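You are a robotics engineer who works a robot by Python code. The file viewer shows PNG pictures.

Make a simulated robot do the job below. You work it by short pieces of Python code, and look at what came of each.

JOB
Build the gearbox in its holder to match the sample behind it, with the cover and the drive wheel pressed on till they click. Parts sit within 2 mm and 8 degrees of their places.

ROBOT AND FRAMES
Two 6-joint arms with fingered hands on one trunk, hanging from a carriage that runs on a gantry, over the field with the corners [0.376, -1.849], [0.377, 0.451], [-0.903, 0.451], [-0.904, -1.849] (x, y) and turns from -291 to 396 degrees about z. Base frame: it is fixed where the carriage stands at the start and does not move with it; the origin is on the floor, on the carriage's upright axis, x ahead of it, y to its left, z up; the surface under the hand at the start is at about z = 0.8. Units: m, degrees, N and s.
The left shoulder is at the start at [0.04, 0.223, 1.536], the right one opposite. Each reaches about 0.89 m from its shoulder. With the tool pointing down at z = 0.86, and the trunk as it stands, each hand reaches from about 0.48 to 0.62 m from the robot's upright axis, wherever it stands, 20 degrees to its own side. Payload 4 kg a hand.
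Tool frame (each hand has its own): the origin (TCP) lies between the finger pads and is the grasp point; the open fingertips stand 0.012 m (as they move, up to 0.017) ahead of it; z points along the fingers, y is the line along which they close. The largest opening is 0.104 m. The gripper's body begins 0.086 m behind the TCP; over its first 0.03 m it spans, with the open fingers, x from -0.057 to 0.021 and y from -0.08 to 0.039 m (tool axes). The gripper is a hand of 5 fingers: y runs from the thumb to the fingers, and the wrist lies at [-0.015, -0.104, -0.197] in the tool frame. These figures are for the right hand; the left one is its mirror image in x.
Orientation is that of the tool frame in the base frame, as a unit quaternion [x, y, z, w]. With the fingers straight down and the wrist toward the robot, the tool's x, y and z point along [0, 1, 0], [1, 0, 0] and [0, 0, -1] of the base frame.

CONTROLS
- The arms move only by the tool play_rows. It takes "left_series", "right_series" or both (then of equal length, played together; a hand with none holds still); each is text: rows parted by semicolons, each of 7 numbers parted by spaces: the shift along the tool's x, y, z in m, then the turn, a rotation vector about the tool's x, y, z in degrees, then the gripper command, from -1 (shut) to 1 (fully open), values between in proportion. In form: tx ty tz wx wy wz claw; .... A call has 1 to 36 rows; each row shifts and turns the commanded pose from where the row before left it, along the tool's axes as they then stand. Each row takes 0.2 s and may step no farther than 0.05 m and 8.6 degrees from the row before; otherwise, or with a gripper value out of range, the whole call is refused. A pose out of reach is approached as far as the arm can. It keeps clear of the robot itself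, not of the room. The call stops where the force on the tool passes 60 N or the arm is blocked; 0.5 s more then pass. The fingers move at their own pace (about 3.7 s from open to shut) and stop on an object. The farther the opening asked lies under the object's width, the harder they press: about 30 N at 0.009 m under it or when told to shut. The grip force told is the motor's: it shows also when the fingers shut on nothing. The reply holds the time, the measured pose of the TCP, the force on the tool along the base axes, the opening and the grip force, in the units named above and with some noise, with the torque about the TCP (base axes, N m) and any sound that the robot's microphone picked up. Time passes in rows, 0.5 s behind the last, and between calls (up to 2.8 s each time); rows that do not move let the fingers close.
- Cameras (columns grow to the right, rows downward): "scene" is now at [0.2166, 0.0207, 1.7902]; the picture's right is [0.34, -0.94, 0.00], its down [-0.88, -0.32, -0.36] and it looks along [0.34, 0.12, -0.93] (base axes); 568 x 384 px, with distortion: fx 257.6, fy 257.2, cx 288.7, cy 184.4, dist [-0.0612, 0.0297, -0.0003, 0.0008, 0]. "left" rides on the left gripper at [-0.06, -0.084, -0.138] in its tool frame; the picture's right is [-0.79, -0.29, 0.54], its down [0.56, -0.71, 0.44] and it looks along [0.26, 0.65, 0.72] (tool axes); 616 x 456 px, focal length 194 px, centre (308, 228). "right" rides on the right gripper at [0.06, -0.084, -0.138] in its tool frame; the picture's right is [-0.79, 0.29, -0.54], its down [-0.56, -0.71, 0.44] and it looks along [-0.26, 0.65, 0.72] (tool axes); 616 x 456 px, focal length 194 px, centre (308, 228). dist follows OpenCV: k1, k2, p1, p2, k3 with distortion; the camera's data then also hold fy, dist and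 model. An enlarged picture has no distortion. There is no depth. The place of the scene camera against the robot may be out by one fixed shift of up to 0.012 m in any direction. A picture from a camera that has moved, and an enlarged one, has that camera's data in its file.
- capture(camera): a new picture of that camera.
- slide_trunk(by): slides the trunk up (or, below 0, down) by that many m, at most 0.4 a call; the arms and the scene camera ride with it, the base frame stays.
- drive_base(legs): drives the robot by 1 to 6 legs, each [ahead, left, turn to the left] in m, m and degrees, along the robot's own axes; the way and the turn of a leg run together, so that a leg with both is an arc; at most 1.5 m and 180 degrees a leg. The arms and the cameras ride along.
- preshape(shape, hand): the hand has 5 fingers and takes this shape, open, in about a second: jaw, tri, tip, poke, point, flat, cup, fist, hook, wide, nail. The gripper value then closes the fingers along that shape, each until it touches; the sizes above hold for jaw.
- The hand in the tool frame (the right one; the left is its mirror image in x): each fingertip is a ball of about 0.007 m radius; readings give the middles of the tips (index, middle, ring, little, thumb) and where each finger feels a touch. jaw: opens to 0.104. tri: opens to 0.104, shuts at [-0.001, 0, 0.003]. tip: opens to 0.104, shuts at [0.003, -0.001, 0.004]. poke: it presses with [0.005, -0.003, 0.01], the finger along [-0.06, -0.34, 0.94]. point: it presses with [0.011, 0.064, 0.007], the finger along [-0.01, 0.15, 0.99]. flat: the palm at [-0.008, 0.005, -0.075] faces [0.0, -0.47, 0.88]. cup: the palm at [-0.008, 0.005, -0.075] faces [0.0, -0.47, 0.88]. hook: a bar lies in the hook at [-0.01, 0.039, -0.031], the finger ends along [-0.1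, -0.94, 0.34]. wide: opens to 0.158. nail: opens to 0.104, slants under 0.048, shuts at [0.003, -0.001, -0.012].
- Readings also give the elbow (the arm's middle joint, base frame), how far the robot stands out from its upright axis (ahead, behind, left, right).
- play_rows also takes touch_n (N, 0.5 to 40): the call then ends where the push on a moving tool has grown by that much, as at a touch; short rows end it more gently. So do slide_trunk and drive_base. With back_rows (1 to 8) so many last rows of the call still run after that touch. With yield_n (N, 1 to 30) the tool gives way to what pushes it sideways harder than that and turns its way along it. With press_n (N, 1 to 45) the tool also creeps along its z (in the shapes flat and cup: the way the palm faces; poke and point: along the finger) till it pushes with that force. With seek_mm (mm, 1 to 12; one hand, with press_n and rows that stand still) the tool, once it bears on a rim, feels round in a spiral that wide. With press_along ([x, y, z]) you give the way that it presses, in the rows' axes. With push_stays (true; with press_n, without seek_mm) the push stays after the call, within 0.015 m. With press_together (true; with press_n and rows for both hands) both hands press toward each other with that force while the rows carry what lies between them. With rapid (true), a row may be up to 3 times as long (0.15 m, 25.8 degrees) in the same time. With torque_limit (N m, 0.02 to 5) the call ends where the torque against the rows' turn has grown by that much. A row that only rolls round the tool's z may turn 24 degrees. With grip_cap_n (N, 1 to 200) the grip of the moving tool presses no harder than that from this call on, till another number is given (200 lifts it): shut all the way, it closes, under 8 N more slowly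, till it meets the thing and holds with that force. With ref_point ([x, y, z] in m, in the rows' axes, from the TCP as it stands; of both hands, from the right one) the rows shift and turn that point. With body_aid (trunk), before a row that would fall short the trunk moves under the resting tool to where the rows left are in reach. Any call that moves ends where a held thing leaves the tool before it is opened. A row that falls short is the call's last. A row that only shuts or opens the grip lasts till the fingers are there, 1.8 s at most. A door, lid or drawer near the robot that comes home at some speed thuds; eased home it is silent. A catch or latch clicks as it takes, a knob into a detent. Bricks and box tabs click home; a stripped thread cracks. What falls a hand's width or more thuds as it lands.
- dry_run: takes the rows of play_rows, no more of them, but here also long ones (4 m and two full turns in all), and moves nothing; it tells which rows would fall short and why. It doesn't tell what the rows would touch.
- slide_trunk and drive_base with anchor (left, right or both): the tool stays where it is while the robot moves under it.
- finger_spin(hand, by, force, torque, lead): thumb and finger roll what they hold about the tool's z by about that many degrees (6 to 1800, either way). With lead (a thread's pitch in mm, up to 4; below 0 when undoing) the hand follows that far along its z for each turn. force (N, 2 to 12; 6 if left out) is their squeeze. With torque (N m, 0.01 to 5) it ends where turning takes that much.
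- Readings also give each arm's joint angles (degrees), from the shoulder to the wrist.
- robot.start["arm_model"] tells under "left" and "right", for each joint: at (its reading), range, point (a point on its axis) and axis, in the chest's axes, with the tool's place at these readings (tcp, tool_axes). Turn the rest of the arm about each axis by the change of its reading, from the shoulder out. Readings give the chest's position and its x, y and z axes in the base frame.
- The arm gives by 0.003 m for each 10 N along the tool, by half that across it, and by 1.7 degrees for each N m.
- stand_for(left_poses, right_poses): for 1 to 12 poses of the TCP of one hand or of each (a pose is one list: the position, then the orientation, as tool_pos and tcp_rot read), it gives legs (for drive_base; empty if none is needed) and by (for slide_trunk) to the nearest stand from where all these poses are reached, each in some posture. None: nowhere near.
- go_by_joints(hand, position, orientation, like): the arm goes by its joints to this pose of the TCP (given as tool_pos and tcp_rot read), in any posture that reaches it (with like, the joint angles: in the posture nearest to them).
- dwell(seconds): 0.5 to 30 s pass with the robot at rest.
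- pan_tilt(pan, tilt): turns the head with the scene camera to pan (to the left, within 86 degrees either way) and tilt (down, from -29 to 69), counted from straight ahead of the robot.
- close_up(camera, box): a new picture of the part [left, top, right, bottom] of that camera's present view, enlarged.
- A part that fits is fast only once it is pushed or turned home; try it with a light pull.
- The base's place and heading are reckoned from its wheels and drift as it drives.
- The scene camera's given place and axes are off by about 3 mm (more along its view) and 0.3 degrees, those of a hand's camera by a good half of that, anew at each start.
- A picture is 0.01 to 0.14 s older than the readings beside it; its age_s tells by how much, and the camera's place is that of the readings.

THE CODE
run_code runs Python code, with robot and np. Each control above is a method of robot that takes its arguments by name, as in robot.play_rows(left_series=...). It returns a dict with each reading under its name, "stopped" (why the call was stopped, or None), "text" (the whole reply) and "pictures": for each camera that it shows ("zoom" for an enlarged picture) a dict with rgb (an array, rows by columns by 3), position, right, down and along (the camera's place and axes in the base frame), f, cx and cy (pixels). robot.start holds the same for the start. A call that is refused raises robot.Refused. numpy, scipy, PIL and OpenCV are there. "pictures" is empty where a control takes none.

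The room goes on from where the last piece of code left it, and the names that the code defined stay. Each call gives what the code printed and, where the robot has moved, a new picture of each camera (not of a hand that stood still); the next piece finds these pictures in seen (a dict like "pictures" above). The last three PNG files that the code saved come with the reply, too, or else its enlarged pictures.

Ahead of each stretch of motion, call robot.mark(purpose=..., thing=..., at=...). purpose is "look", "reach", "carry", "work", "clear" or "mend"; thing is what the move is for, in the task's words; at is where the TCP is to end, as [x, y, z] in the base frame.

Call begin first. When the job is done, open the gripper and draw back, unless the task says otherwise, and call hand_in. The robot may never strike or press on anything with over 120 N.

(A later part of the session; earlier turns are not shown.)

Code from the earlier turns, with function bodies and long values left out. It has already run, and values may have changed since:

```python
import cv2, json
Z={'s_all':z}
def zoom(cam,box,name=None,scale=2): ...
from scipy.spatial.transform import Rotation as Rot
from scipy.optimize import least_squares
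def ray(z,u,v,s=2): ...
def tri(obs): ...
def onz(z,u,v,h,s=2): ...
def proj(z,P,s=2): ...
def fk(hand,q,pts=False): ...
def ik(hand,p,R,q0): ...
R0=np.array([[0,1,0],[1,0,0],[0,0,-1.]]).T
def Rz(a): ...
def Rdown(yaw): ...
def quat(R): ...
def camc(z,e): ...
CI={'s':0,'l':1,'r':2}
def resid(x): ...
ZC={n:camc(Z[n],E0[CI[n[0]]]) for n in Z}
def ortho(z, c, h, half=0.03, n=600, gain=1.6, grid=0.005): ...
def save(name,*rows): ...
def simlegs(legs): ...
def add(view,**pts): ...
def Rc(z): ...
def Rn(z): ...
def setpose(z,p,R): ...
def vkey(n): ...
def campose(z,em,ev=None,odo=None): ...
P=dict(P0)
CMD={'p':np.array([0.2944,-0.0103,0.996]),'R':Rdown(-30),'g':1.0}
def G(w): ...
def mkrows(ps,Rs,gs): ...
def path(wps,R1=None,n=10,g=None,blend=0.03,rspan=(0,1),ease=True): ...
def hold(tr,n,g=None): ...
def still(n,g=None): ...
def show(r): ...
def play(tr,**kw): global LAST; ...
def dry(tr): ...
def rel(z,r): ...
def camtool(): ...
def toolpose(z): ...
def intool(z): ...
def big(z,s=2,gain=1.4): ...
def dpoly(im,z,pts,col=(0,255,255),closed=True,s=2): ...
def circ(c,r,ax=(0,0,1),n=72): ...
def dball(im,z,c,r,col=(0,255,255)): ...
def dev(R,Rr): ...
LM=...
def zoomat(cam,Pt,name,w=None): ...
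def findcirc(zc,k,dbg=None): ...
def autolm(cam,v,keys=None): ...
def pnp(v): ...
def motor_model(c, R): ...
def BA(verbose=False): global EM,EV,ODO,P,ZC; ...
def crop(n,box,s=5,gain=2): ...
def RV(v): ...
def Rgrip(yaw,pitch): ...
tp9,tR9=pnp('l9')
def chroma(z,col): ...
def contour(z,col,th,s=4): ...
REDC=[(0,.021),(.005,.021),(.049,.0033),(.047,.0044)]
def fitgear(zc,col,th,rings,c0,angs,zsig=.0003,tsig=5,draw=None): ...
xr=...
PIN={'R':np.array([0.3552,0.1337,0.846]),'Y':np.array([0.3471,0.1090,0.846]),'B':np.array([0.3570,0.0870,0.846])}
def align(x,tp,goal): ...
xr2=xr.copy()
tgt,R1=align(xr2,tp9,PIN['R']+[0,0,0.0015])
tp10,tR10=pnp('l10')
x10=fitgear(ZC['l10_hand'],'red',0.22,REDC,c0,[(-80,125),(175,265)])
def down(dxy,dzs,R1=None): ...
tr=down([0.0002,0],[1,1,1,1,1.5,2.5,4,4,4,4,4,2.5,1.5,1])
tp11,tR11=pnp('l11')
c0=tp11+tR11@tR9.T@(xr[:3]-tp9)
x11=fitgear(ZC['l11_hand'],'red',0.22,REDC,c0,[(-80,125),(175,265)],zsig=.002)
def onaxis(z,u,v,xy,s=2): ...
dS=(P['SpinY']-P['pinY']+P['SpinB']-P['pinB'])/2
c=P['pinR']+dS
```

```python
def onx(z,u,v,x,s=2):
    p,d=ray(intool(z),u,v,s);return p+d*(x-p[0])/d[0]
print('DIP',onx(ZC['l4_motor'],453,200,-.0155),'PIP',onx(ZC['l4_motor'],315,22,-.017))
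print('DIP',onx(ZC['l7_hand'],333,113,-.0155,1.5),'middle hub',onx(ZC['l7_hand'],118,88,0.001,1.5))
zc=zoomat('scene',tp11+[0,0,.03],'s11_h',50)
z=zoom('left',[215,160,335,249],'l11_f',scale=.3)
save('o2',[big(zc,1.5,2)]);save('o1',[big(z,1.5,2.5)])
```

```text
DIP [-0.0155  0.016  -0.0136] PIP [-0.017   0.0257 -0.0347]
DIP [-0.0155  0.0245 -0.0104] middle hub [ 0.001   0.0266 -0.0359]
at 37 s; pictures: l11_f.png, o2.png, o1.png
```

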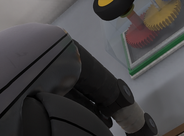

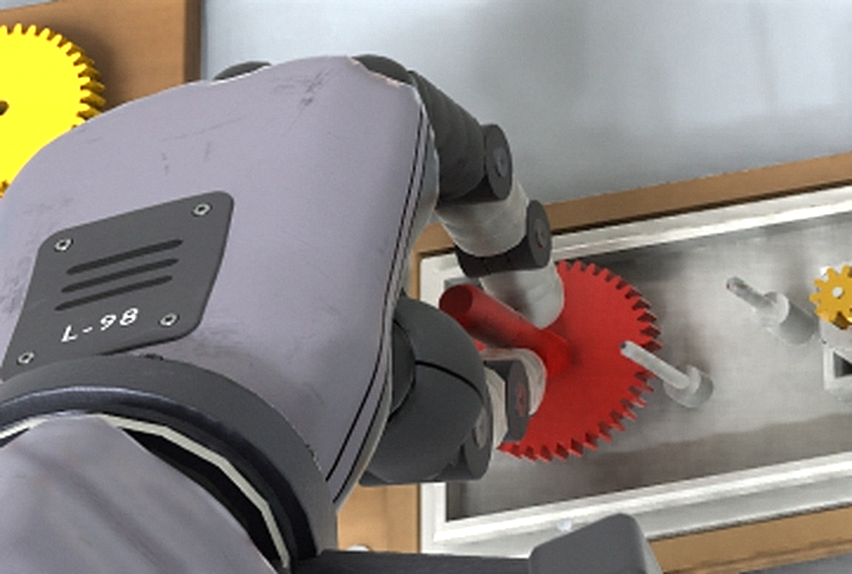

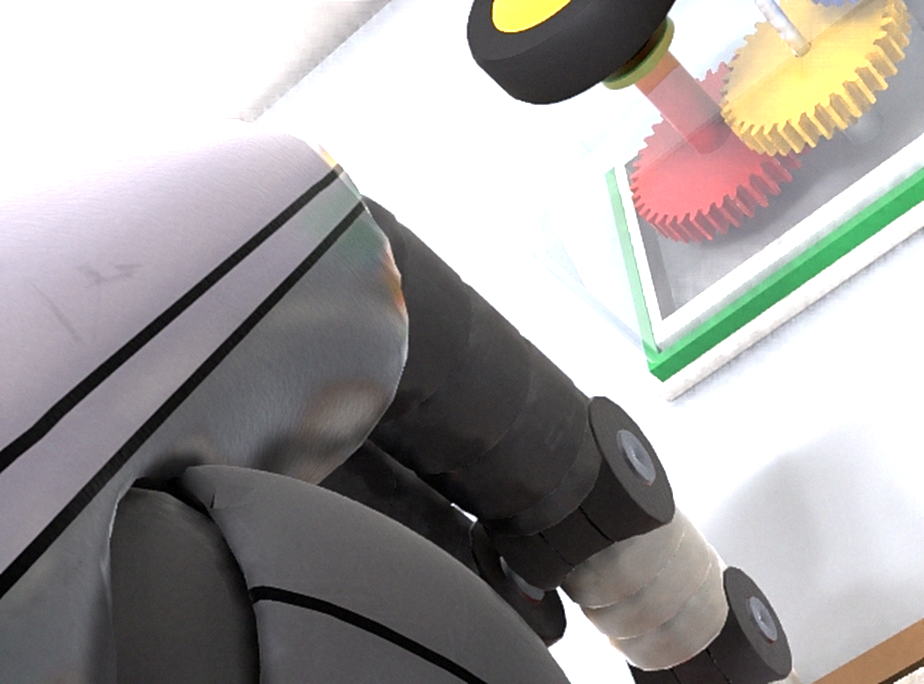

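```python
CMD['p']=np.r_[CMD['p'][:2],0.8428]
def cat(*trs): return tuple(sum((list(t[i]) for t in trs),[]) for i in range(3))
p0=CMD['p'].copy();up=p0+[0.006,0.008,0.054]
robot.mark(purpose='clear',thing='red gear',at=list(map(float,up)))
r=play(cat(still(3,G(0.026)),path([p0+[0,0,0.036],up],Rgrip(6,2),6,[G(0.04)]+[1]*5,rspan=(.4,1))))
OFF=np.array([0.0008,0.0005,-0.0006])
tgt=np.r_[P['gY'][:2]+[0,-0.001],0.848]-OFF
robot.mark(purpose='reach',thing='yellow gear',at=list(map(float,tgt-[0,0,0.024])))
r=robot.preshape(shape='tri',hand='left')
def Rgrip(yaw,pitch,roll=0): return Rz(yaw)@RV([roll,-pitch,0])@R0
tr=path([np.r_[tgt[:2],0.895],tgt],Rgrip(5,1,2.5),11,G(0.05),blend=0.04)
dry(tr);r=play(tr)
zoom('left',[262,215,402,319],'l12_hand',scale=1.5)
d=autolm('left','l12',['scr_fl','scr_nl','gs2','gY','wheel','Swheel']);tp12,tR12=pnp('l12')
```

```text
time_s: 40.9
left_tool_pos: [0.3595, 0.1413, 0.8954]
left_tcp_rot: [0.67, 0.742, 0.015, 0.013]
left_force: [0.5, 0.4, -0.1]
left_torque: [0.03, 0.01, -0.02]
left_gripper_width: 0.0978
left_gripper_force: 0.0
left_fingertips: [[-0.0108, 0.0577, 0.0031], [0.0103, -0.004, -0.0474], [0.0257, -0.0062, -0.0564], [0.0414, -0.0098, -0.0618], [-0.0001, -0.059, 0.0006]]
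left_joint angles: [-38.1, 37.2, 0.0, 106.6, -9.7, -44.5, 71.5]
left joints allow a turn about the tool's z of: [50.0, -110.0]
chest position: [-0.1373, -0.1403, 1.4365]
stopped: None | cmd [0.3591 0.143  0.8968] meas-cmd mm [ 0.4 -1.7 -1.4] deg [ 0.07 -0.27 -0.16]
every row is in reach
left fingertips at the last pose, as now bent (base frame): [[0.489, 0.242, 0.846], [0.489, 0.263, 0.846], [0.421, 0.27, 0.905], [0.417, 0.286, 0.912], [0.373, 0.243, 0.846]]
time_s: 44.9
left_tool_pos: [0.4335, 0.2469, 0.8493]
left_tcp_rot: [0.674, 0.738, 0.022, -0.008]
left_force: [-0.1, 0.2, -0.3]
left_torque: [-0.03, 0.0, 0.0]
left_gripper_width: 0.049
left_gripper_force: 0.0
left_fingertips: [[-0.0082, 0.032, 0.0031], [0.0104, 0.032, 0.0043], [0.0256, -0.0067, -0.0552], [0.0424, -0.0095, -0.0606], [-0.0001, -0.0328, 0.0029]]
left_joint angles: [-27.6, 43.1, 0.0, 80.6, 5.1, -27.8, 59.6]
left joints allow a turn about the tool's z of: [20.0, -150.0]
chest position: [-0.1373, -0.1401, 1.4365]
stopped: None | cmd [0.4313 0.2479 0.8486] meas-cmd mm [ 2.2 -1.   0.7] deg [-0.1  -0.25  0.18]
l12 
Traceback (most recent call last):
  File "code43", line 15, in <module>
    d=autolm('left','l12',['scr_fl','scr_nl','gs2','gY','wheel','Swheel']);tp12,tR12=pnp('l12')
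                                                                                     ~~~^^^^^^^
  File "code26", line 42, in pnp
    ob=[(k,o) for k in OBS for o in OBS[k] if vkey(o[0])==v and k in P];z0=Z[ob[0][1][0]];em=EM[CI[v[0]]]
                                                                             ~~^^^
IndexError: list index out of range
at 45 s; pictures: scene, left, l12_hand.png
```

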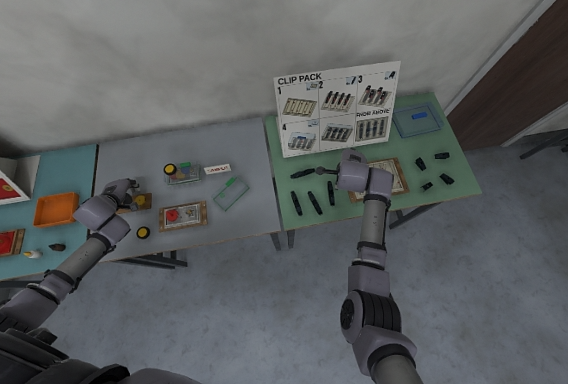

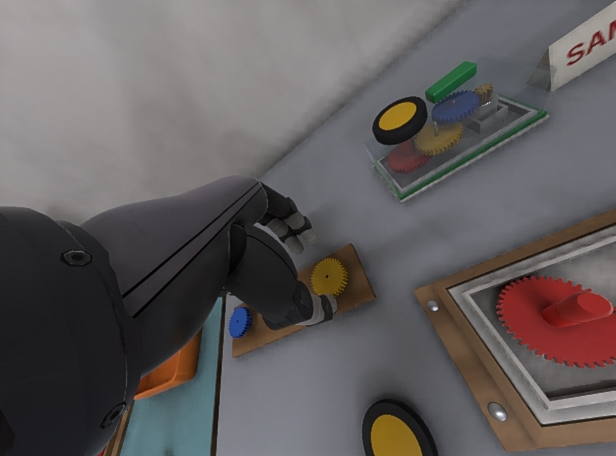

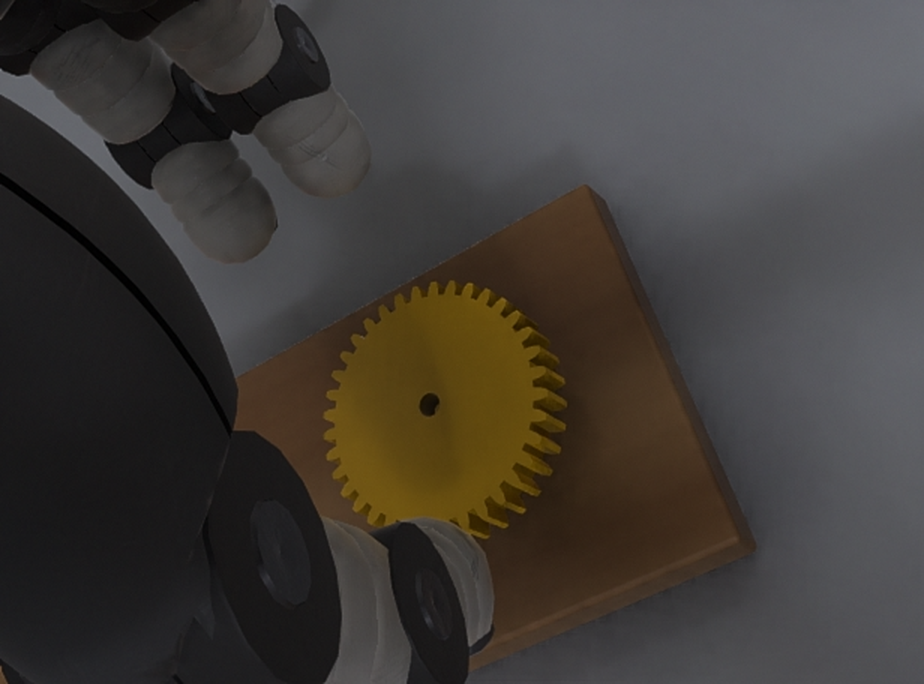

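```python
BASE={}
def fresh(cam): BASE[cam]=robot.capture(camera=cam)['pictures'][cam]
def zoomat(cam,Pt,name,w=None):
    base=BASE[cam];H,W=base['rgb'].shape[:2];w=w or (W+5)//6;h=int(round(w*H/W))
    zc=setpose(base,*campose(base,EM[CI[cam[0]]]))
    if (Pt-zc['position'])@zc['along']<.02: return None
    u,v=proj(zc,Pt,1)
    if cam=='scene':
        x,y=(u-base['cx'])/base['f'],(v-base['cy'])/base['f'];r2=x*x+y*y;k=1-0.0612*r2+0.0297*r2*r2;u,v=base['cx']+x*k*base['f'],base['cy']+y*k*base['f']
    if not(4<u<W-4 and 4<v<H-4): return None
    l=int(np.clip(u-w/2,0,W-w));t=int(np.clip(v-h/2,0,H-h))
    z=robot.close_up(camera=cam,box=[l,t,l+w,t+h])['pictures']['zoom'];Z[name]=z
    ZC[name]=setpose(z,*campose(z,EM[CI[cam[0]]],EV.get(vkey(name))));return ZC[name]
def locate(v,keys):
    cam={'l':'left','s':'scene'}[v[0]];fresh(cam);autolm(cam,v,keys);return pnp(v)
tp12,tR12=locate('l12',['scr_fl','scr_nl','gs2','gY','gB','Swheel'])
locate('s12',['scr_fl','scr_nl','scr_fr','scr_nr','wheel','Swheel','ring'])
a=zoomat('left',PIN['R']+[0,0.01,-0.015],'l12_red',180);b=zoomat('scene',np.array([.351,.103,.83]),'s12_h',60)
save('o1',[ortho(a,PIN['R'],h,0.024,480,gain=2) for h in(0.8228,0.8665)],[ortho(b,PIN['R'],h,0.024,480,gain=2) for h in(0.8228,0.8665)])
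```

```text
l12 scr_fl [ 0.1 -0.8] r3.56; scr_nl [ 0.1 -0.9] r3.55; gY [ 0.  -0.8] r1.70; gB [-0.1 -1.3] r1.64; Swheel [ 0.1 -0.6] r14.83
pnp l12 [-0.31  0.58 -0.05] [ 0.1  -0.07 -0.03] res [ 1. -0. -1.  0. -0.  1.  1. -0.  0. -0.]
tool [0.4329 0.2478 0.8491] off [ 1.6  -0.05  0.47] [-0.16 -0.48  0.12]
s12 scr_fr [-0.4  0.5] r3.45; scr_nr [-0.3  0.5] r3.55; wheel [-0.3  0.7] r14.91; Swheel [-0.1  0.6] r14.90; ring [-0.5  0.5] r8.73
pnp s12 [ 0.08 -0.03 -0.05] [-0.03 -0.02 -0.  ] res [-0. -0. -0.  0.  0. -0. -0. -0.  0.  0.]
at 45 s; pictures: o1.png
```

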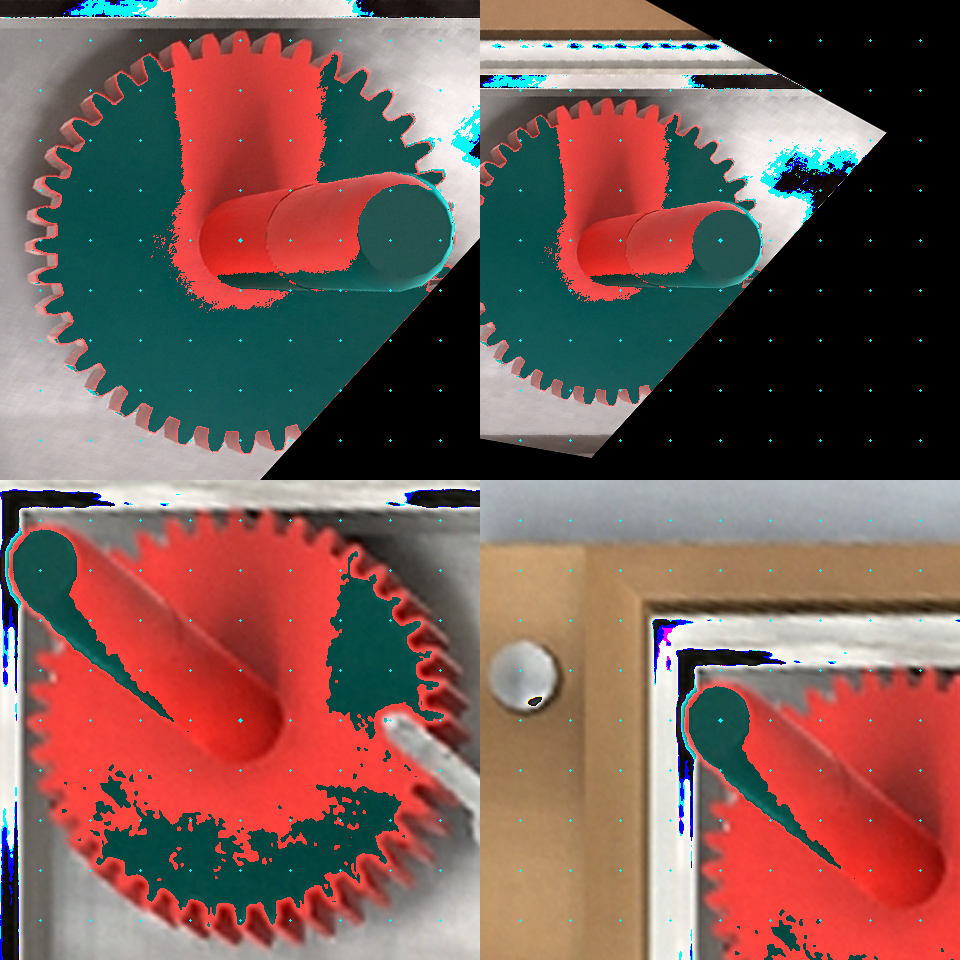

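```python
_ortho=ortho
def ortho(z,c,h,half=0.03,n=600,gain=1.6,grid=0.005): return _ortho(z,c,h,half,n,float(gain),grid)
R1=Rgrip(5,0.6,2.6)
tgt=(P['gY']-[0,0,0.0026])-R1@np.array([0.0008,-0.0002,0.0035])-(tp12-CMD['p'])
robot.mark(purpose='reach',thing='yellow gear',at=list(map(float,tgt)))
tr=hold(path([tgt],R1,5,G(0.046)),4,-1)
r=play(tr,grip_cap_n=12)
zoom('left',[262,215,402,319],'l13_hand',scale=1.5)
tp13,tR13=locate('l13',['scr_fl','scr_nl','gB','Swheel','wheel'])
```

```text
time_s: 48.4
left_tool_pos: [0.4305, 0.2478, 0.824]
left_tcp_rot: [0.674, 0.738, 0.02, -0.011]
left_force: [0.4, 0.3, -0.3]
left_mean force: [1.12, -0.05, 0.0]
left_torque: [0.0, 0.01, 0.01]
left_gripper_width: 0.0285
left_gripper_force: 11.2
left_fingertips: [[-0.0066, 0.0206, 0.0042], [0.0105, 0.0192, 0.004], [0.0275, -0.0051, -0.0669], [0.043, -0.0085, -0.0694], [0.0, -0.0211, 0.0031]]
left_touch: [[-0.0072, 0.0162, 0.0042], [0.0076, 0.0145, 0.0039], -, -, [-0.0011, -0.0174, 0.0029]]
left_joint angles: [-23.6, 39.5, 0.0, 75.0, 5.7, -25.8, 54.3]
left joints allow a turn about the tool's z of: [10.0, -130.0]
chest position: [-0.1372, -0.1402, 1.4365]
stopped: None | cmd [0.4308 0.2485 0.8232] meas-cmd mm [-0.3 -0.7  0.8] deg [-0.1  -0.25  0.18]
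l13 scr_fl [-0.5 -1.8] r3.57; scr_nl [-0.8 -1.9] r3.56; gB [-0.2 -1.2] r1.69; Swheel [ 0.2 -2. ] r14.83
pnp l13 [ 0.13  1.7  -0.9 ] [ 0.06 -0.19 -0.01] res [ 1. -0. -1. -0. -0.  1.  0. -0.]
tool [0.432  0.2486 0.8244] off [1.22 0.12 1.18] [-0.07 -0.38  0.12]
at 48 s; pictures: scene, left, l13_hand.png
```

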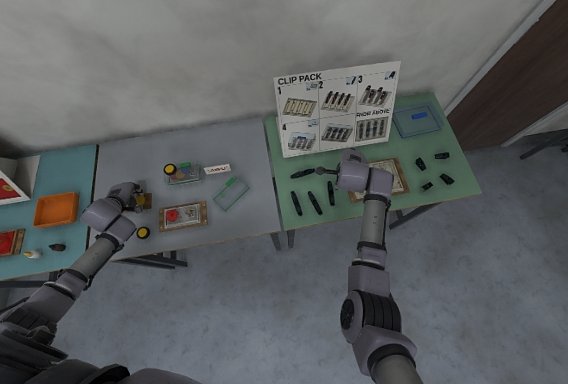

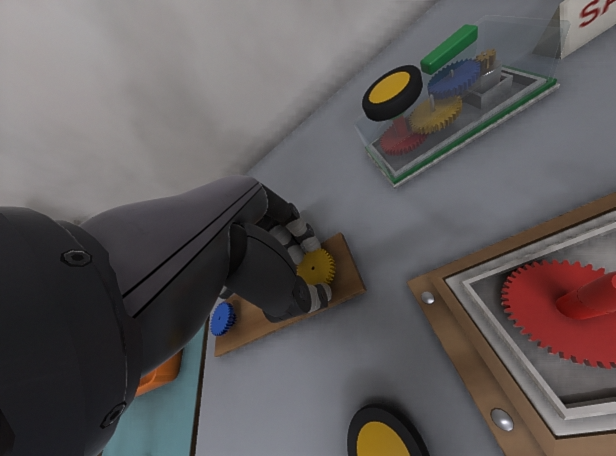

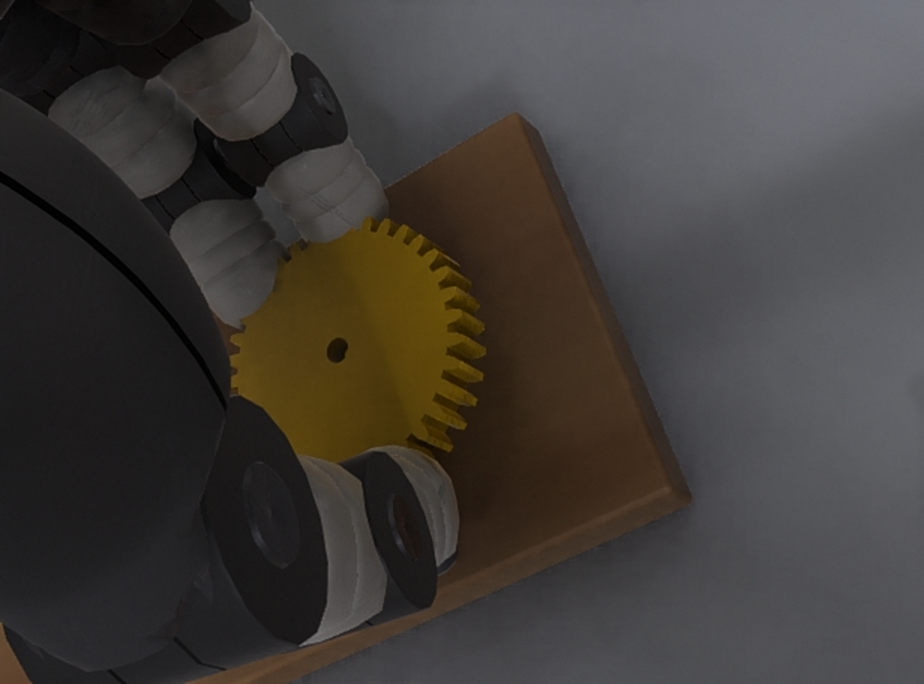

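```python
HY=0.015
yel_t=tR13.T@(P['gY']-[0,0,HY]-tp13);print(yel_t)
R1=Rz(-8)@CMD['R'];OFF=np.array([0.0013,0.0003,0.0003])
p0=CMD['p'].copy();tgt=PIN['Y']+[0,0,0.0035]-R1@yel_t-OFF
robot.mark(purpose='carry',thing='yellow gear',at=list(map(float,tgt-[0,0,0.032])))
tr=path([p0+[0,0,0.074],np.r_[tgt[:2],0.90],tgt],R1,16,-1,blend=0.03,rspan=(0.15,0.85))
print(np.round((np.array(tr[0][:4])-p0)*1000,1),np.round((np.array(tr[0][-7:])-tgt)*1000,1));dry(tr)
r=play(tr)
zoom('left',[262,215,402,319],'l14_hand',scale=1.5)
tp14,tR14=locate('l14',['scr_nl','scr_fr','scr_nr','wheel','Swheel','ring'])
```

```text
[ 0.     -0.0001  0.0166]
[[ 0.   0.   6.1]
 [ 0.   0.  16.1]
 [ 0.   0.  29.4]
 [-0.  -0.  45.5]] [[30.  49.6 33.3]
 [19.7 32.5 33.6]
 [10.2 16.9 33.3]
 [ 2.5  4.1 27.9]
 [ 0.   0.  16.1]
 [ 0.   0.   6.1]
 [ 0.   0.   0. ]]
every row is in reach
left fingertips at the last pose, as now bent (base frame): [[0.366, 0.1, 0.862], [0.365, 0.117, 0.863], [0.341, 0.132, 0.933], [0.339, 0.148, 0.938], [0.324, 0.109, 0.863]]
time_s: 52.0
left_tool_pos: [0.345, 0.1086, 0.8646]
left_tcp_rot: [0.725, 0.688, 0.02, -0.009]
left_force: [-0.2, 0.5, -0.7]
left_torque: [0.01, -0.01, 0.03]
left_gripper_width: 0.0277
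left_gripper_force: 12.0
left_fingertips: [[-0.0066, 0.0206, 0.0042], [0.0098, 0.0193, 0.0034], [0.0282, -0.0049, -0.0661], [0.0433, -0.0065, -0.0712], [0.0, -0.0211, 0.0031]]
left_touch: [[-0.0067, 0.0157, 0.0042], [0.0077, 0.0149, 0.0028], -, -, [-0.001, -0.0174, 0.0029]]
left_joint angles: [-33.2, 27.6, 0.0, 103.8, -8.8, -42.3, 52.5]
left joints allow a turn about the tool's z of: [160.0, -120.0]
chest position: [-0.1375, -0.1402, 1.4365]
stopped: None | cmd [0.3457 0.1079 0.8658] meas-cmd mm [-0.7  0.7 -1.2] deg [-0.24 -0.22 -0.01]
l14 scr_nl [ 0.2 -0.9] r3.57; scr_fr [ 0.  -0.7] r3.57; scr_nr [ 0.  -0.5] r3.58; wheel [ 0.4 -0.9] r14.83; ring [-0.  -0.7] r8.71
pnp l14 [-0.08  0.23  0.15] [0.07 0.02 0.09] res [-1. -0.  0. -0.  0. -0.  0.  1. -0.  0.]
tool [0.3462 0.1079 0.8659] off [ 0.53 -0.01  0.15] [-0.16 -0.25 -0.1 ]
at 52 s; pictures: scene, left, l14_hand.png
```

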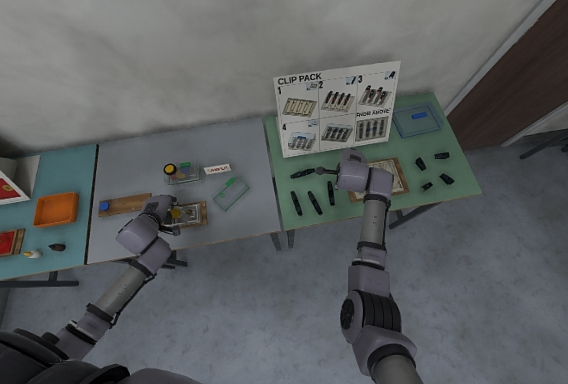

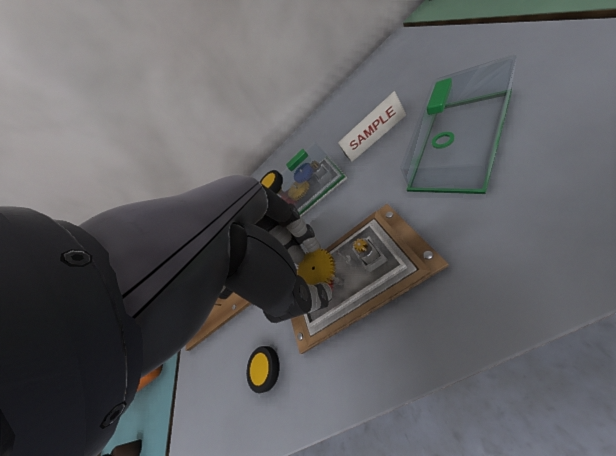

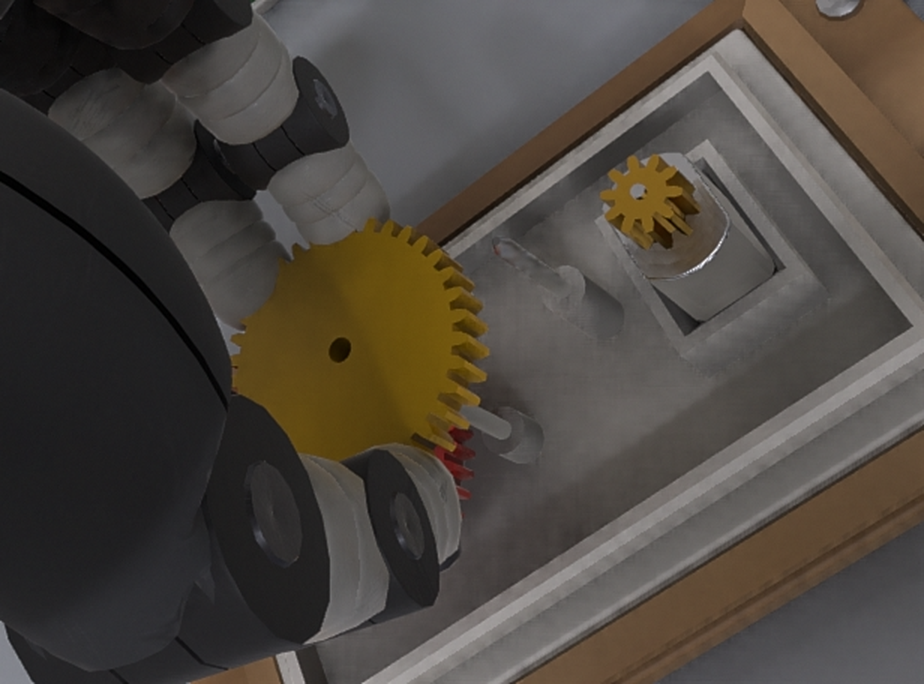

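```python
def holeuv(zc,c,kind):
    P['_h']=np.array(c);LM['_h']=(kind,.00172);Q,rr,good=findcirc(zc,'_h');del P['_h'],LM['_h'];print('hole',Q,round(rr*1000,2),round(good,2));return proj(zc,Q)
def fitdisc(zc,col,th,Rg,T,c0,angs,huv,zsig=.0003,draw=None):
    C=contour(zc,col,th);C=C[np.linalg.norm(C-huv,axis=1)<np.linalg.norm(proj(zc,circ(c0-[0,0,T],Rg))-huv,axis=1).max()+8]
    a=np.radians(np.concatenate([np.arange(x,y,2.) for x,y in angs]));D=np.c_[np.cos(a),np.sin(a)];h=(C@D.T).max(0)
    def pts(x):
        ax=np.array([x[3],x[4],1]);ax/=np.linalg.norm(ax);return [circ(x[:3]-ax*hh,Rg,ax,180) for hh in(0,T)]
    def f(x): return np.r_[((proj(zc,np.concatenate(pts(x)))@D.T).max(0)+x[5]-h)/2,(proj(zc,x[:3])-huv)/.5,(x[2]-c0[2])/zsig,x[3:5]/np.radians(2),x[5]/1]
    s=least_squares(f,np.r_[c0,0,0,0],x_scale=[1e-3]*3+[.02,.02,1],loss='cauchy')
    print('centre',s.x[:3],'lean',np.round(np.degrees(s.x[3:5]),2),'bias',round(s.x[5],1),'med px',round(float(np.median(abs(s.fun[:-6]))*2),2))
    if draw is not None:
        for p_ in pts(s.x): dpoly(draw,zc,p_)
    return s.x
ytop_t=tR13.T@(P['gY']-tp13)
for n,c0,an in(('l12_hand',P['gY'],[(-200,50)]),('l13_hand',P['gY'],[(-80,35),(180,200)]),('l14_hand',tp14+tR14@ytop_t,[(-80,35),(180,200)])):
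    im=big(ZC[n],gain=1.7);print(n,c0);xy=fitdisc(ZC[n],'yel',0.62,.019,.006,c0,an,holeuv(ZC[n],c0,'holeY'),draw=im)
for k,hb in(('Y',.8158),('B',.8245)):
    for h,rr in((PIN[k][2],.0008),(hb,.0015),(hb,.004)): dpoly(im,ZC[n],circ(np.r_[PIN[k][:2],h],rr),(0,255,0))
dpoly(im,ZC[n],circ(xy[:3]-[0,0,HY],.0017),(255,0,255))
save('o1',[cv2.resize(im[200:700,260:1160],None,fx=1.5,fy=1.5,interpolation=cv2.INTER_CUBIC)])
```

```text
l12_hand [0.4321 0.2494 0.8228]
hole [0.4322 0.2494 0.8228] 1.65 0.94
centre [0.432  0.2495 0.8228] lean [0.61 2.35] bias -1.0 med px 0.53
l13_hand [0.4321 0.2494 0.8228]
hole [0.4319 0.2496 0.8228] 1.66 0.92
centre [0.4318 0.2497 0.8228] lean [-0.88  0.29] bias -0.4 med px 0.86
l14_hand [0.3464 0.1086 0.8643]
hole [0.3461 0.1086 0.8643] 1.64 1.0
centre [0.3465 0.1091 0.8644] lean [ 5.19 -2.89] bias 0.2 med px 0.97
at 52 s; pictures: o1.png
```

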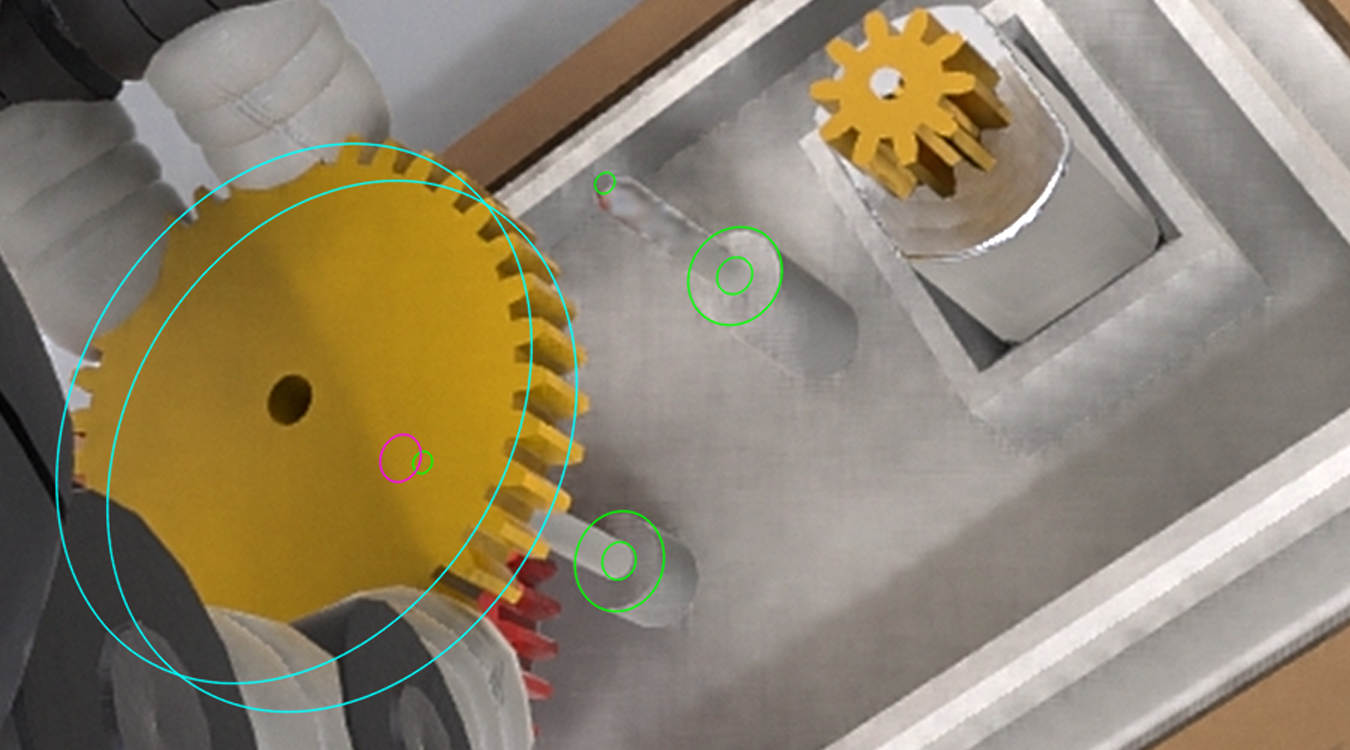

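```python
def toothpts(N,Rt,Rr,wt,wr):
    pts=[];nr=[]
    for k in range(N):
        Q=Rz(360*k/N);Q2=Rz(360*(k+.5)/N)
        pts+=[Q@[Rt,0,0],Q2@[Rr,0,0]];nr+=[Q@[1,0,0],Q2@[1,0,0]]
        for sg in(1,-1):
            for t in(.3,.6):
                pts.append(Q@[Rt+(Rr-Rt)*t,sg*(wt+(wr-wt)*t),0]);n_=np.array([(wr-wt),sg*(Rt-Rr),0]);nr.append(Q@n_/np.linalg.norm(n_))
    return np.array(pts),np.array(nr)
def isc(rgb,col):
    R_,G_,B_=rgb[...,0],rgb[...,1],rgb[...,2]
    return ((B_<.4*G_)&(G_>.6*R_)) if col=='yel' else ((B_>1.9*R_)&(B_>1.3*G_))
def fitteeth(zc,col,N,c0,shape=None,zsig=.0003,draw=None,free=False):
    Rt=(N+2)/2000;img=cv2.GaussianBlur(zc['rgb'].astype('f4'),(0,0),.5)
    smp=lambda uv:cv2.remap(img,(np.atleast_2d(uv[...,0])-.5).astype('f4'),(np.atleast_2d(uv[...,1])-.5).astype('f4'),cv2.INTER_CUBIC)
    sh=np.array([0,2.25,.35,.95,1.66]) if shape is None else shape
    def model(x):
        s_=x[6:]/1000;p,n=toothpts(N,Rt+s_[0],Rt-s_[1],s_[2],s_[3]);hc=circ([0,0,0],1,n=24);p=np.r_[p,hc*s_[4]];n=np.r_[n,-hc]
        R=Rot.from_rotvec([-x[4],x[3],0]).as_matrix()@Rz(np.degrees(x[5]));uv=proj(zc,x[:3]+p@R.T,1)
        tg=proj(zc,x[:3]+(p+1e-4*np.cross([0,0,1],n))@R.T,1)-uv;o=proj(zc,x[:3]+(p+1e-4*n)@R.T,1)-uv
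        nn=np.c_[tg[:,1],-tg[:,0]];nn*=np.sign((nn*o).sum(1))[:,None];return uv,nn/np.linalg.norm(nn,axis=1)[:,None]
    c1=onz(zc,*holeuv(zc,c0,'holeY' if col=='yel' else 'holeB'),c0[2]);x=np.r_[c1,0,0,0,sh];best=[]
    for ph in np.linspace(0,2*np.pi/N,20,endpoint=False):
        x[5]=ph;uv,nn=model(x);cen=proj(zc,c1,1);ref=smp(cen+(uv-cen)*.8)[0]
        best.append((np.mean((np.minimum(np.linalg.norm(smp(uv+1.5*nn)[0]-ref,axis=1),30)-np.minimum(np.linalg.norm(smp(uv-1.5*nn)[0]-ref,axis=1),30))*isc(ref,col)),ph))
    x[5]=max(best)[1]
    for it,w in enumerate((2,1.5,1.2,1.2)):
        uv,nn=model(x);ts=np.linspace(-w,w,25);pr=uv[:,None]+ts[None,:,None]*nn[:,None]
        g=np.linalg.norm(smp(pr+.5*nn[:,None])-smp(pr-.5*nn[:,None]),axis=2);j=g.argmax(1);e=pr[np.arange(len(uv)),j]
        ok=(j>0)&(j<24)&(g.max(1)>7)&isc(smp(e-1.6*nn)[0],col)
        def f(y): return np.r_[((model(y)[0]-e)*nn).sum(1)[ok]/.3,(y[2]-c0[2])/zsig,(y[6:]-sh)/(1 if free else .02)]
        s=least_squares(f,x,x_scale=[1e-3]*3+[.02]*3+[.1]*5,loss='cauchy',max_nfev=12);x=s.x
    sd=np.sqrt(np.diag(np.linalg.inv(s.jac.T@s.jac)))
    print('centre',x[:3],'lean',np.round(np.degrees(x[3:5]),2),'+-',np.round(np.degrees(sd[3:5]),2),'shape',np.round(x[6:],2),'n',ok.sum(),'med',round(float(np.median(abs(s.fun[:-6]))*.3),2))
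    if draw is not None:
        for (u,v),o in zip(model(x)[0]*2,ok): cv2.circle(draw,(int(u),int(v)),1,(0,255,255) if o else (255,0,255),-1)
    return x
x12=fitteeth(ZC['l12_hand'],'yel',36,P['gY'],free=True);SH=x12[6:]
x13=fitteeth(ZC['l13_hand'],'yel',36,P['gY'],SH)
im=big(ZC['l14_hand'],gain=1.7);x14=fitteeth(ZC['l14_hand'],'yel',36,tp14+tR14@ytop_t,SH,draw=im)
zc=zoomat('left',x14[:3],'l14_g',80);x14b=fitteeth(zc,'yel',36,tp14+tR14@ytop_t,SH)
save('o1',[cv2.resize(im[270:630,290:670],None,fx=2,fy=2,interpolation=cv2.INTER_CUBIC)])
```

```text
hole [0.4322 0.2494 0.8228] 1.65 0.94
centre [0.4322 0.2494 0.8228] lean [-0.08 -0.03] +- [0.09 0.08] shape [0.1  2.12 0.53 1.08 1.71] n 211 med 0.1
hole [0.4319 0.2496 0.8228] 1.66 0.92
centre [0.4318 0.2495 0.823 ] lean [-0.26 -0.32] +- [0.13 0.12] shape [0.1  2.12 0.53 1.09 1.71] n 110 med 0.09
hole [0.3461 0.1086 0.8643] 1.64 1.0
centre [0.346  0.1085 0.8644] lean [ 0.13 -2.32] +- [0.17 0.15] shape [0.09 2.12 0.52 1.09 1.72] n 102 med 0.1
hole [0.346  0.1086 0.8643] 1.71 1.0
centre [0.3461 0.1086 0.8643] lean [ 0.03 -2.31] +- [0.1 0.1] shape [0.08 2.12 0.52 1.08 1.75] n 101 med 0.12
at 52 s; pictures: o1.png
```

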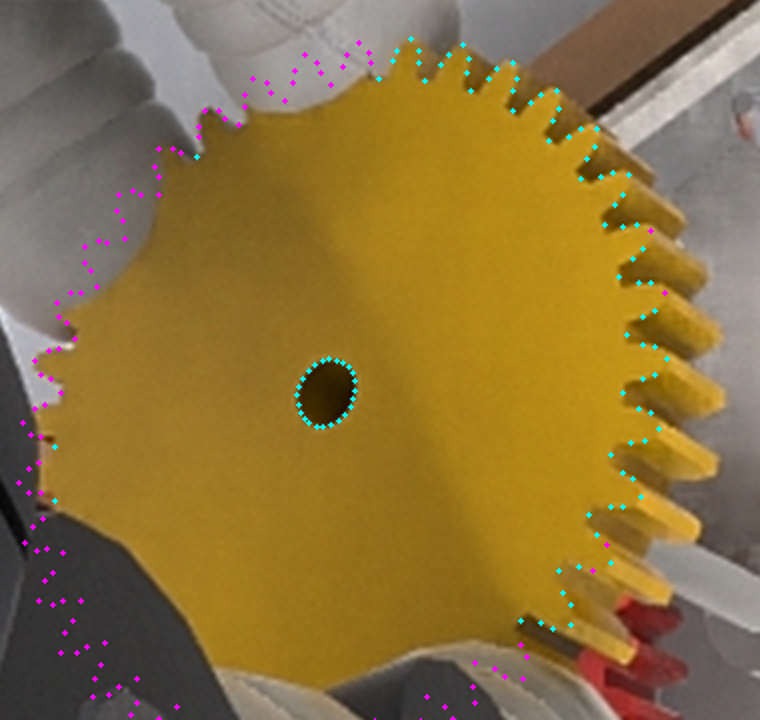

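```python
def insert(x,H,tp,pin,total,touch=3):
    ax=np.array([x[3],x[4],1]);xb=np.r_[x[:3]-H*ax,x[3:5]]
    tgt,R1=align(xb,tp,pin+[0,0,0.002]);a=path([tgt],R1,2,-1)
    rest=total-(xb[2]-pin[2]-.002);st=[1,1,1,1,1,1.5,2.5];en=[2.5,1.5,1];m=rest*1000-sum(st)-sum(en);k=max(1,int(np.ceil(m/4)))
    ps=[tgt-[0,0,d] for d in np.cumsum(st+[m/k]*k+en)/1000]
    return cat(a,(ps,[R1]*len(ps),[-1]*len(ps)))
tr=insert(x14b,HY,tp14,PIN['Y'],0.0338)
robot.mark(purpose='carry',thing='yellow gear',at=list(map(float,tr[0][-1])))
r=play(tr,touch_n=3)
zoom('left',[262,215,402,319],'l15_hand',scale=1.5)
tp15,tR15=locate('l15',['scr_nl','scr_fr','scr_nr','wheel','Swheel','ring'])
c0=tp15+tR15@tR14.T@(x14b[:3]-tp14);print(c0)
```

```text
time_s: 55.8
left_tool_pos: [0.3474, 0.1068, 0.8342]
left_tcp_rot: [0.725, 0.688, 0.009, 0.006]
left_force: [-0.6, -0.4, 1.2]
left_torque: [-0.05, 0.03, -0.02]
left_gripper_width: 0.0275
left_gripper_force: 12.1
left_fingertips: [[-0.0066, 0.0206, 0.0042], [0.0105, 0.0187, 0.0039], [0.0282, -0.0049, -0.0661], [0.0433, -0.0065, -0.0712], [0.0, -0.0211, 0.0031]]
left_touch: [[-0.0075, 0.0161, 0.0039], [0.0082, 0.0139, 0.004], [0.0265, 0.009, -0.0318], -, [-0.0007, -0.0163, 0.0028]]
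left_joint angles: [-31.0, 25.5, 0.0, 96.9, -8.5, -35.8, 51.9]
left joints allow a turn about the tool's z of: [190.0, -150.0]
chest position: [-0.1373, -0.1402, 1.4365]
stopped in row 17 (left hand): the force on the tool changed by as much as was asked; the commanded pose now lies on the row's line, as far along as the tool got
stopped: stopped in row 17 (left hand): the force on the tool changed by as much as was asked; the commanded pose now lies on the row's line, as far along as the tool got | cmd [0.3467 0.1084 0.832 ] meas-cmd mm [ 0.7 -1.6  2.2] deg [-0.04 -0.45 -0.02]
l15 scr_nl [0.1 0.1] r3.58; scr_fr [-0.  0.] r3.57; scr_nr [-0.1  0.1] r3.57; wheel [0.3 0.3] r14.87; Swheel [ 0.1 -0.2] r14.72; ring [-0.2  0.1] r8.70
pnp l15 [-0.02 -0.02  0.02] [-0.05 -0.01  0.07] res [-1. -1.  0.  0.  0. -0.  1.  0.  0. -0. -0.  1.]
tool [0.348  0.1088 0.8362] off [1.32 0.44 4.16] [-0.02 -0.34 -0.04]
[0.3479 0.1095 0.8345]
at 56 s; pictures: scene, left, l15_hand.png
```

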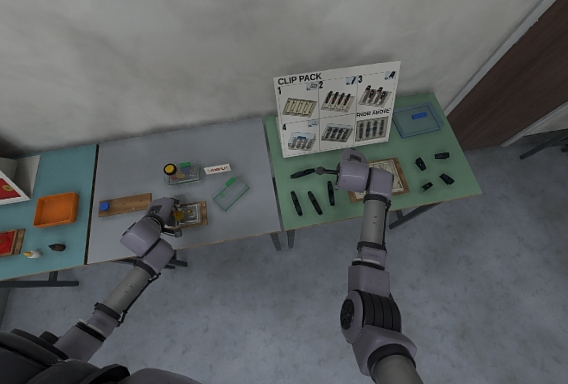

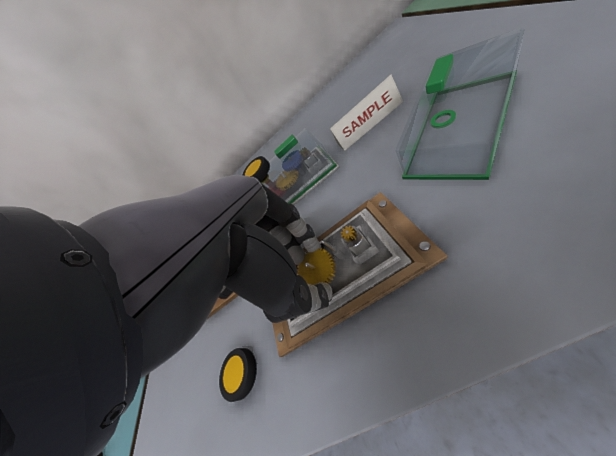

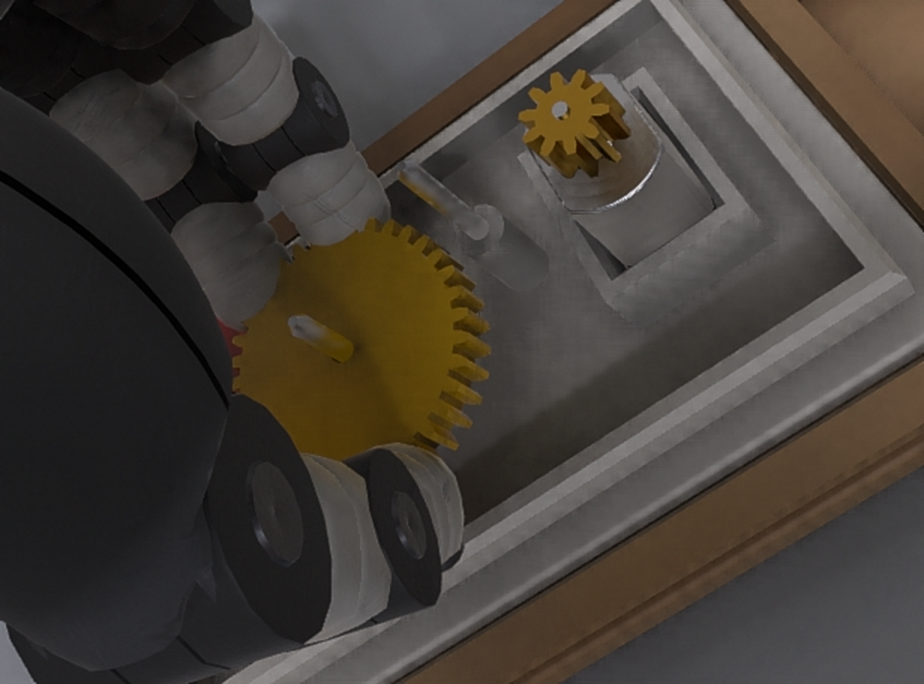

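```python
CMD['p']=np.r_[CMD['p'][:2],0.8355]
p0=CMD['p'].copy()
robot.mark(purpose='clear',thing='yellow gear',at=list(map(float,p0+[0,0,.002])))
r=play(path([p0+[0,0,0.002]],None,4,G(0.046),ease=False))
OFF=np.array([0.0008,0.0005,-0.0003])
tgt=np.r_[P['gB'][:2]+[0,-0.001],0.849]-OFF
robot.mark(purpose='reach',thing='blue gear',at=list(map(float,tgt-[0,0,0.023])))
tr=path([np.r_[p0[:2],0.90],np.r_[tgt[:2],0.895],tgt],Rgrip(16,0.8,0),15,G(0.046),blend=0.03,rspan=(.15,.85))
dry(tr);r=play(tr)
zoom('left',[262,215,402,319],'l16_hand',scale=1)
tp16,tR16=locate('l16',['scr_fl','gs1','gs2','gB','wheel','Swheel'])
locate('s16',['scr_fl','scr_nl','scr_fr','scr_nr','wheel','Swheel','ring'])
b=zoomat('scene',np.array([.351,.103,.83]),'s16_h',60);b2=zoomat('scene',np.array([.351,.103,.83])+dS,'s16_s',60)
save('o1',[ortho(b,PIN['Y'],0.8321,0.03,600),ortho(b2,PIN['Y']+dS,0.8321+dS[2],0.03,600)])
```

```text
time_s: 58.1
left_tool_pos: [0.346, 0.1104, 0.8387]
left_tcp_rot: [0.724, 0.689, 0.01, 0.005]
left_force: [-0.1, 1.8, 3.3]
left_torque: [0.09, -0.04, 0.02]
left_gripper_width: 0.045
left_gripper_force: 0.0
left_fingertips: [[-0.0086, 0.0301, 0.0041], [0.01, 0.0307, 0.0043], [0.0268, -0.0064, -0.052], [0.0421, -0.0103, -0.0626], [-0.0003, -0.0306, 0.0031]]
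left_touch: [-, -, [0.0253, 0.007, -0.03], -, -]
left_joint angles: [-31.4, 25.8, 0.0, 97.6, -8.7, -36.2, 52.3]
left joints allow a turn about the tool's z of: [190.0, -150.0]
chest position: [-0.1372, -0.1399, 1.4365]
stopped: None | cmd [0.3467 0.1084 0.8375] meas-cmd mm [-0.7  2.   1.2] deg [ 0.12 -0.46  0.15]
every row is in reach
left fingertips at the last pose, as now bent (base frame): [[0.463, 0.376, 0.846], [0.458, 0.393, 0.846], [0.417, 0.398, 0.901], [0.41, 0.413, 0.911], [0.402, 0.367, 0.846]]
time_s: 61.6
left_tool_pos: [0.4319, 0.3754, 0.8489]
left_tcp_rot: [0.604, 0.797, 0.008, 0.005]
left_force: [-0.3, 0.5, 1.0]
left_torque: [0.0, 0.01, 0.01]
left_gripper_width: 0.045
left_gripper_force: 0.1
left_fingertips: [[-0.0086, 0.0301, 0.0041], [0.01, 0.0307, 0.0043], [0.0266, -0.0075, -0.0558], [0.0421, -0.0103, -0.0626], [-0.0003, -0.0306, 0.0031]]
left_joint angles: [-29.3, 50.1, 0.0, 64.3, 18.1, -15.5, 62.2]
left joints allow a turn about the tool's z of: [0.0, -110.0]
chest position: [-0.1373, -0.1402, 1.4365]
stopped: None | cmd [0.4311 0.3757 0.8493] meas-cmd mm [ 0.8 -0.3 -0.4] deg [ 0.17 -0.24 -0.31]
l16 gs1 [-0.1 -0.5] r3.55; gs2 [-0.  -0.2] r3.55; gB [-0.1 -0.7] r1.69
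pnp l16 [-0.17  0.18  0.72] [0.02 0.   0.05] res [-0.  0. -0.  0.  0. -0.]
tool [0.4327 0.3757 0.8488] off [ 1.55  0.05 -0.53] [ 0.12 -0.15 -0.21]
s16 scr_fr [-0.5  0.6] r3.52; scr_nr [-0.3  0.6] r3.55; wheel [-0.3  0.7] r14.91; Swheel [-0.2  0.7] r14.91; ring [-0.5  0.6] r8.74
pnp s16 [ 0.07 -0.04 -0.03] [-0.03 -0.02 -0.  ] res [-0. -0. -0.  0.  0.  0.  0. -0.  0.  0.]
at 62 s; pictures: scene, left, l16_hand.png, o1.png
```

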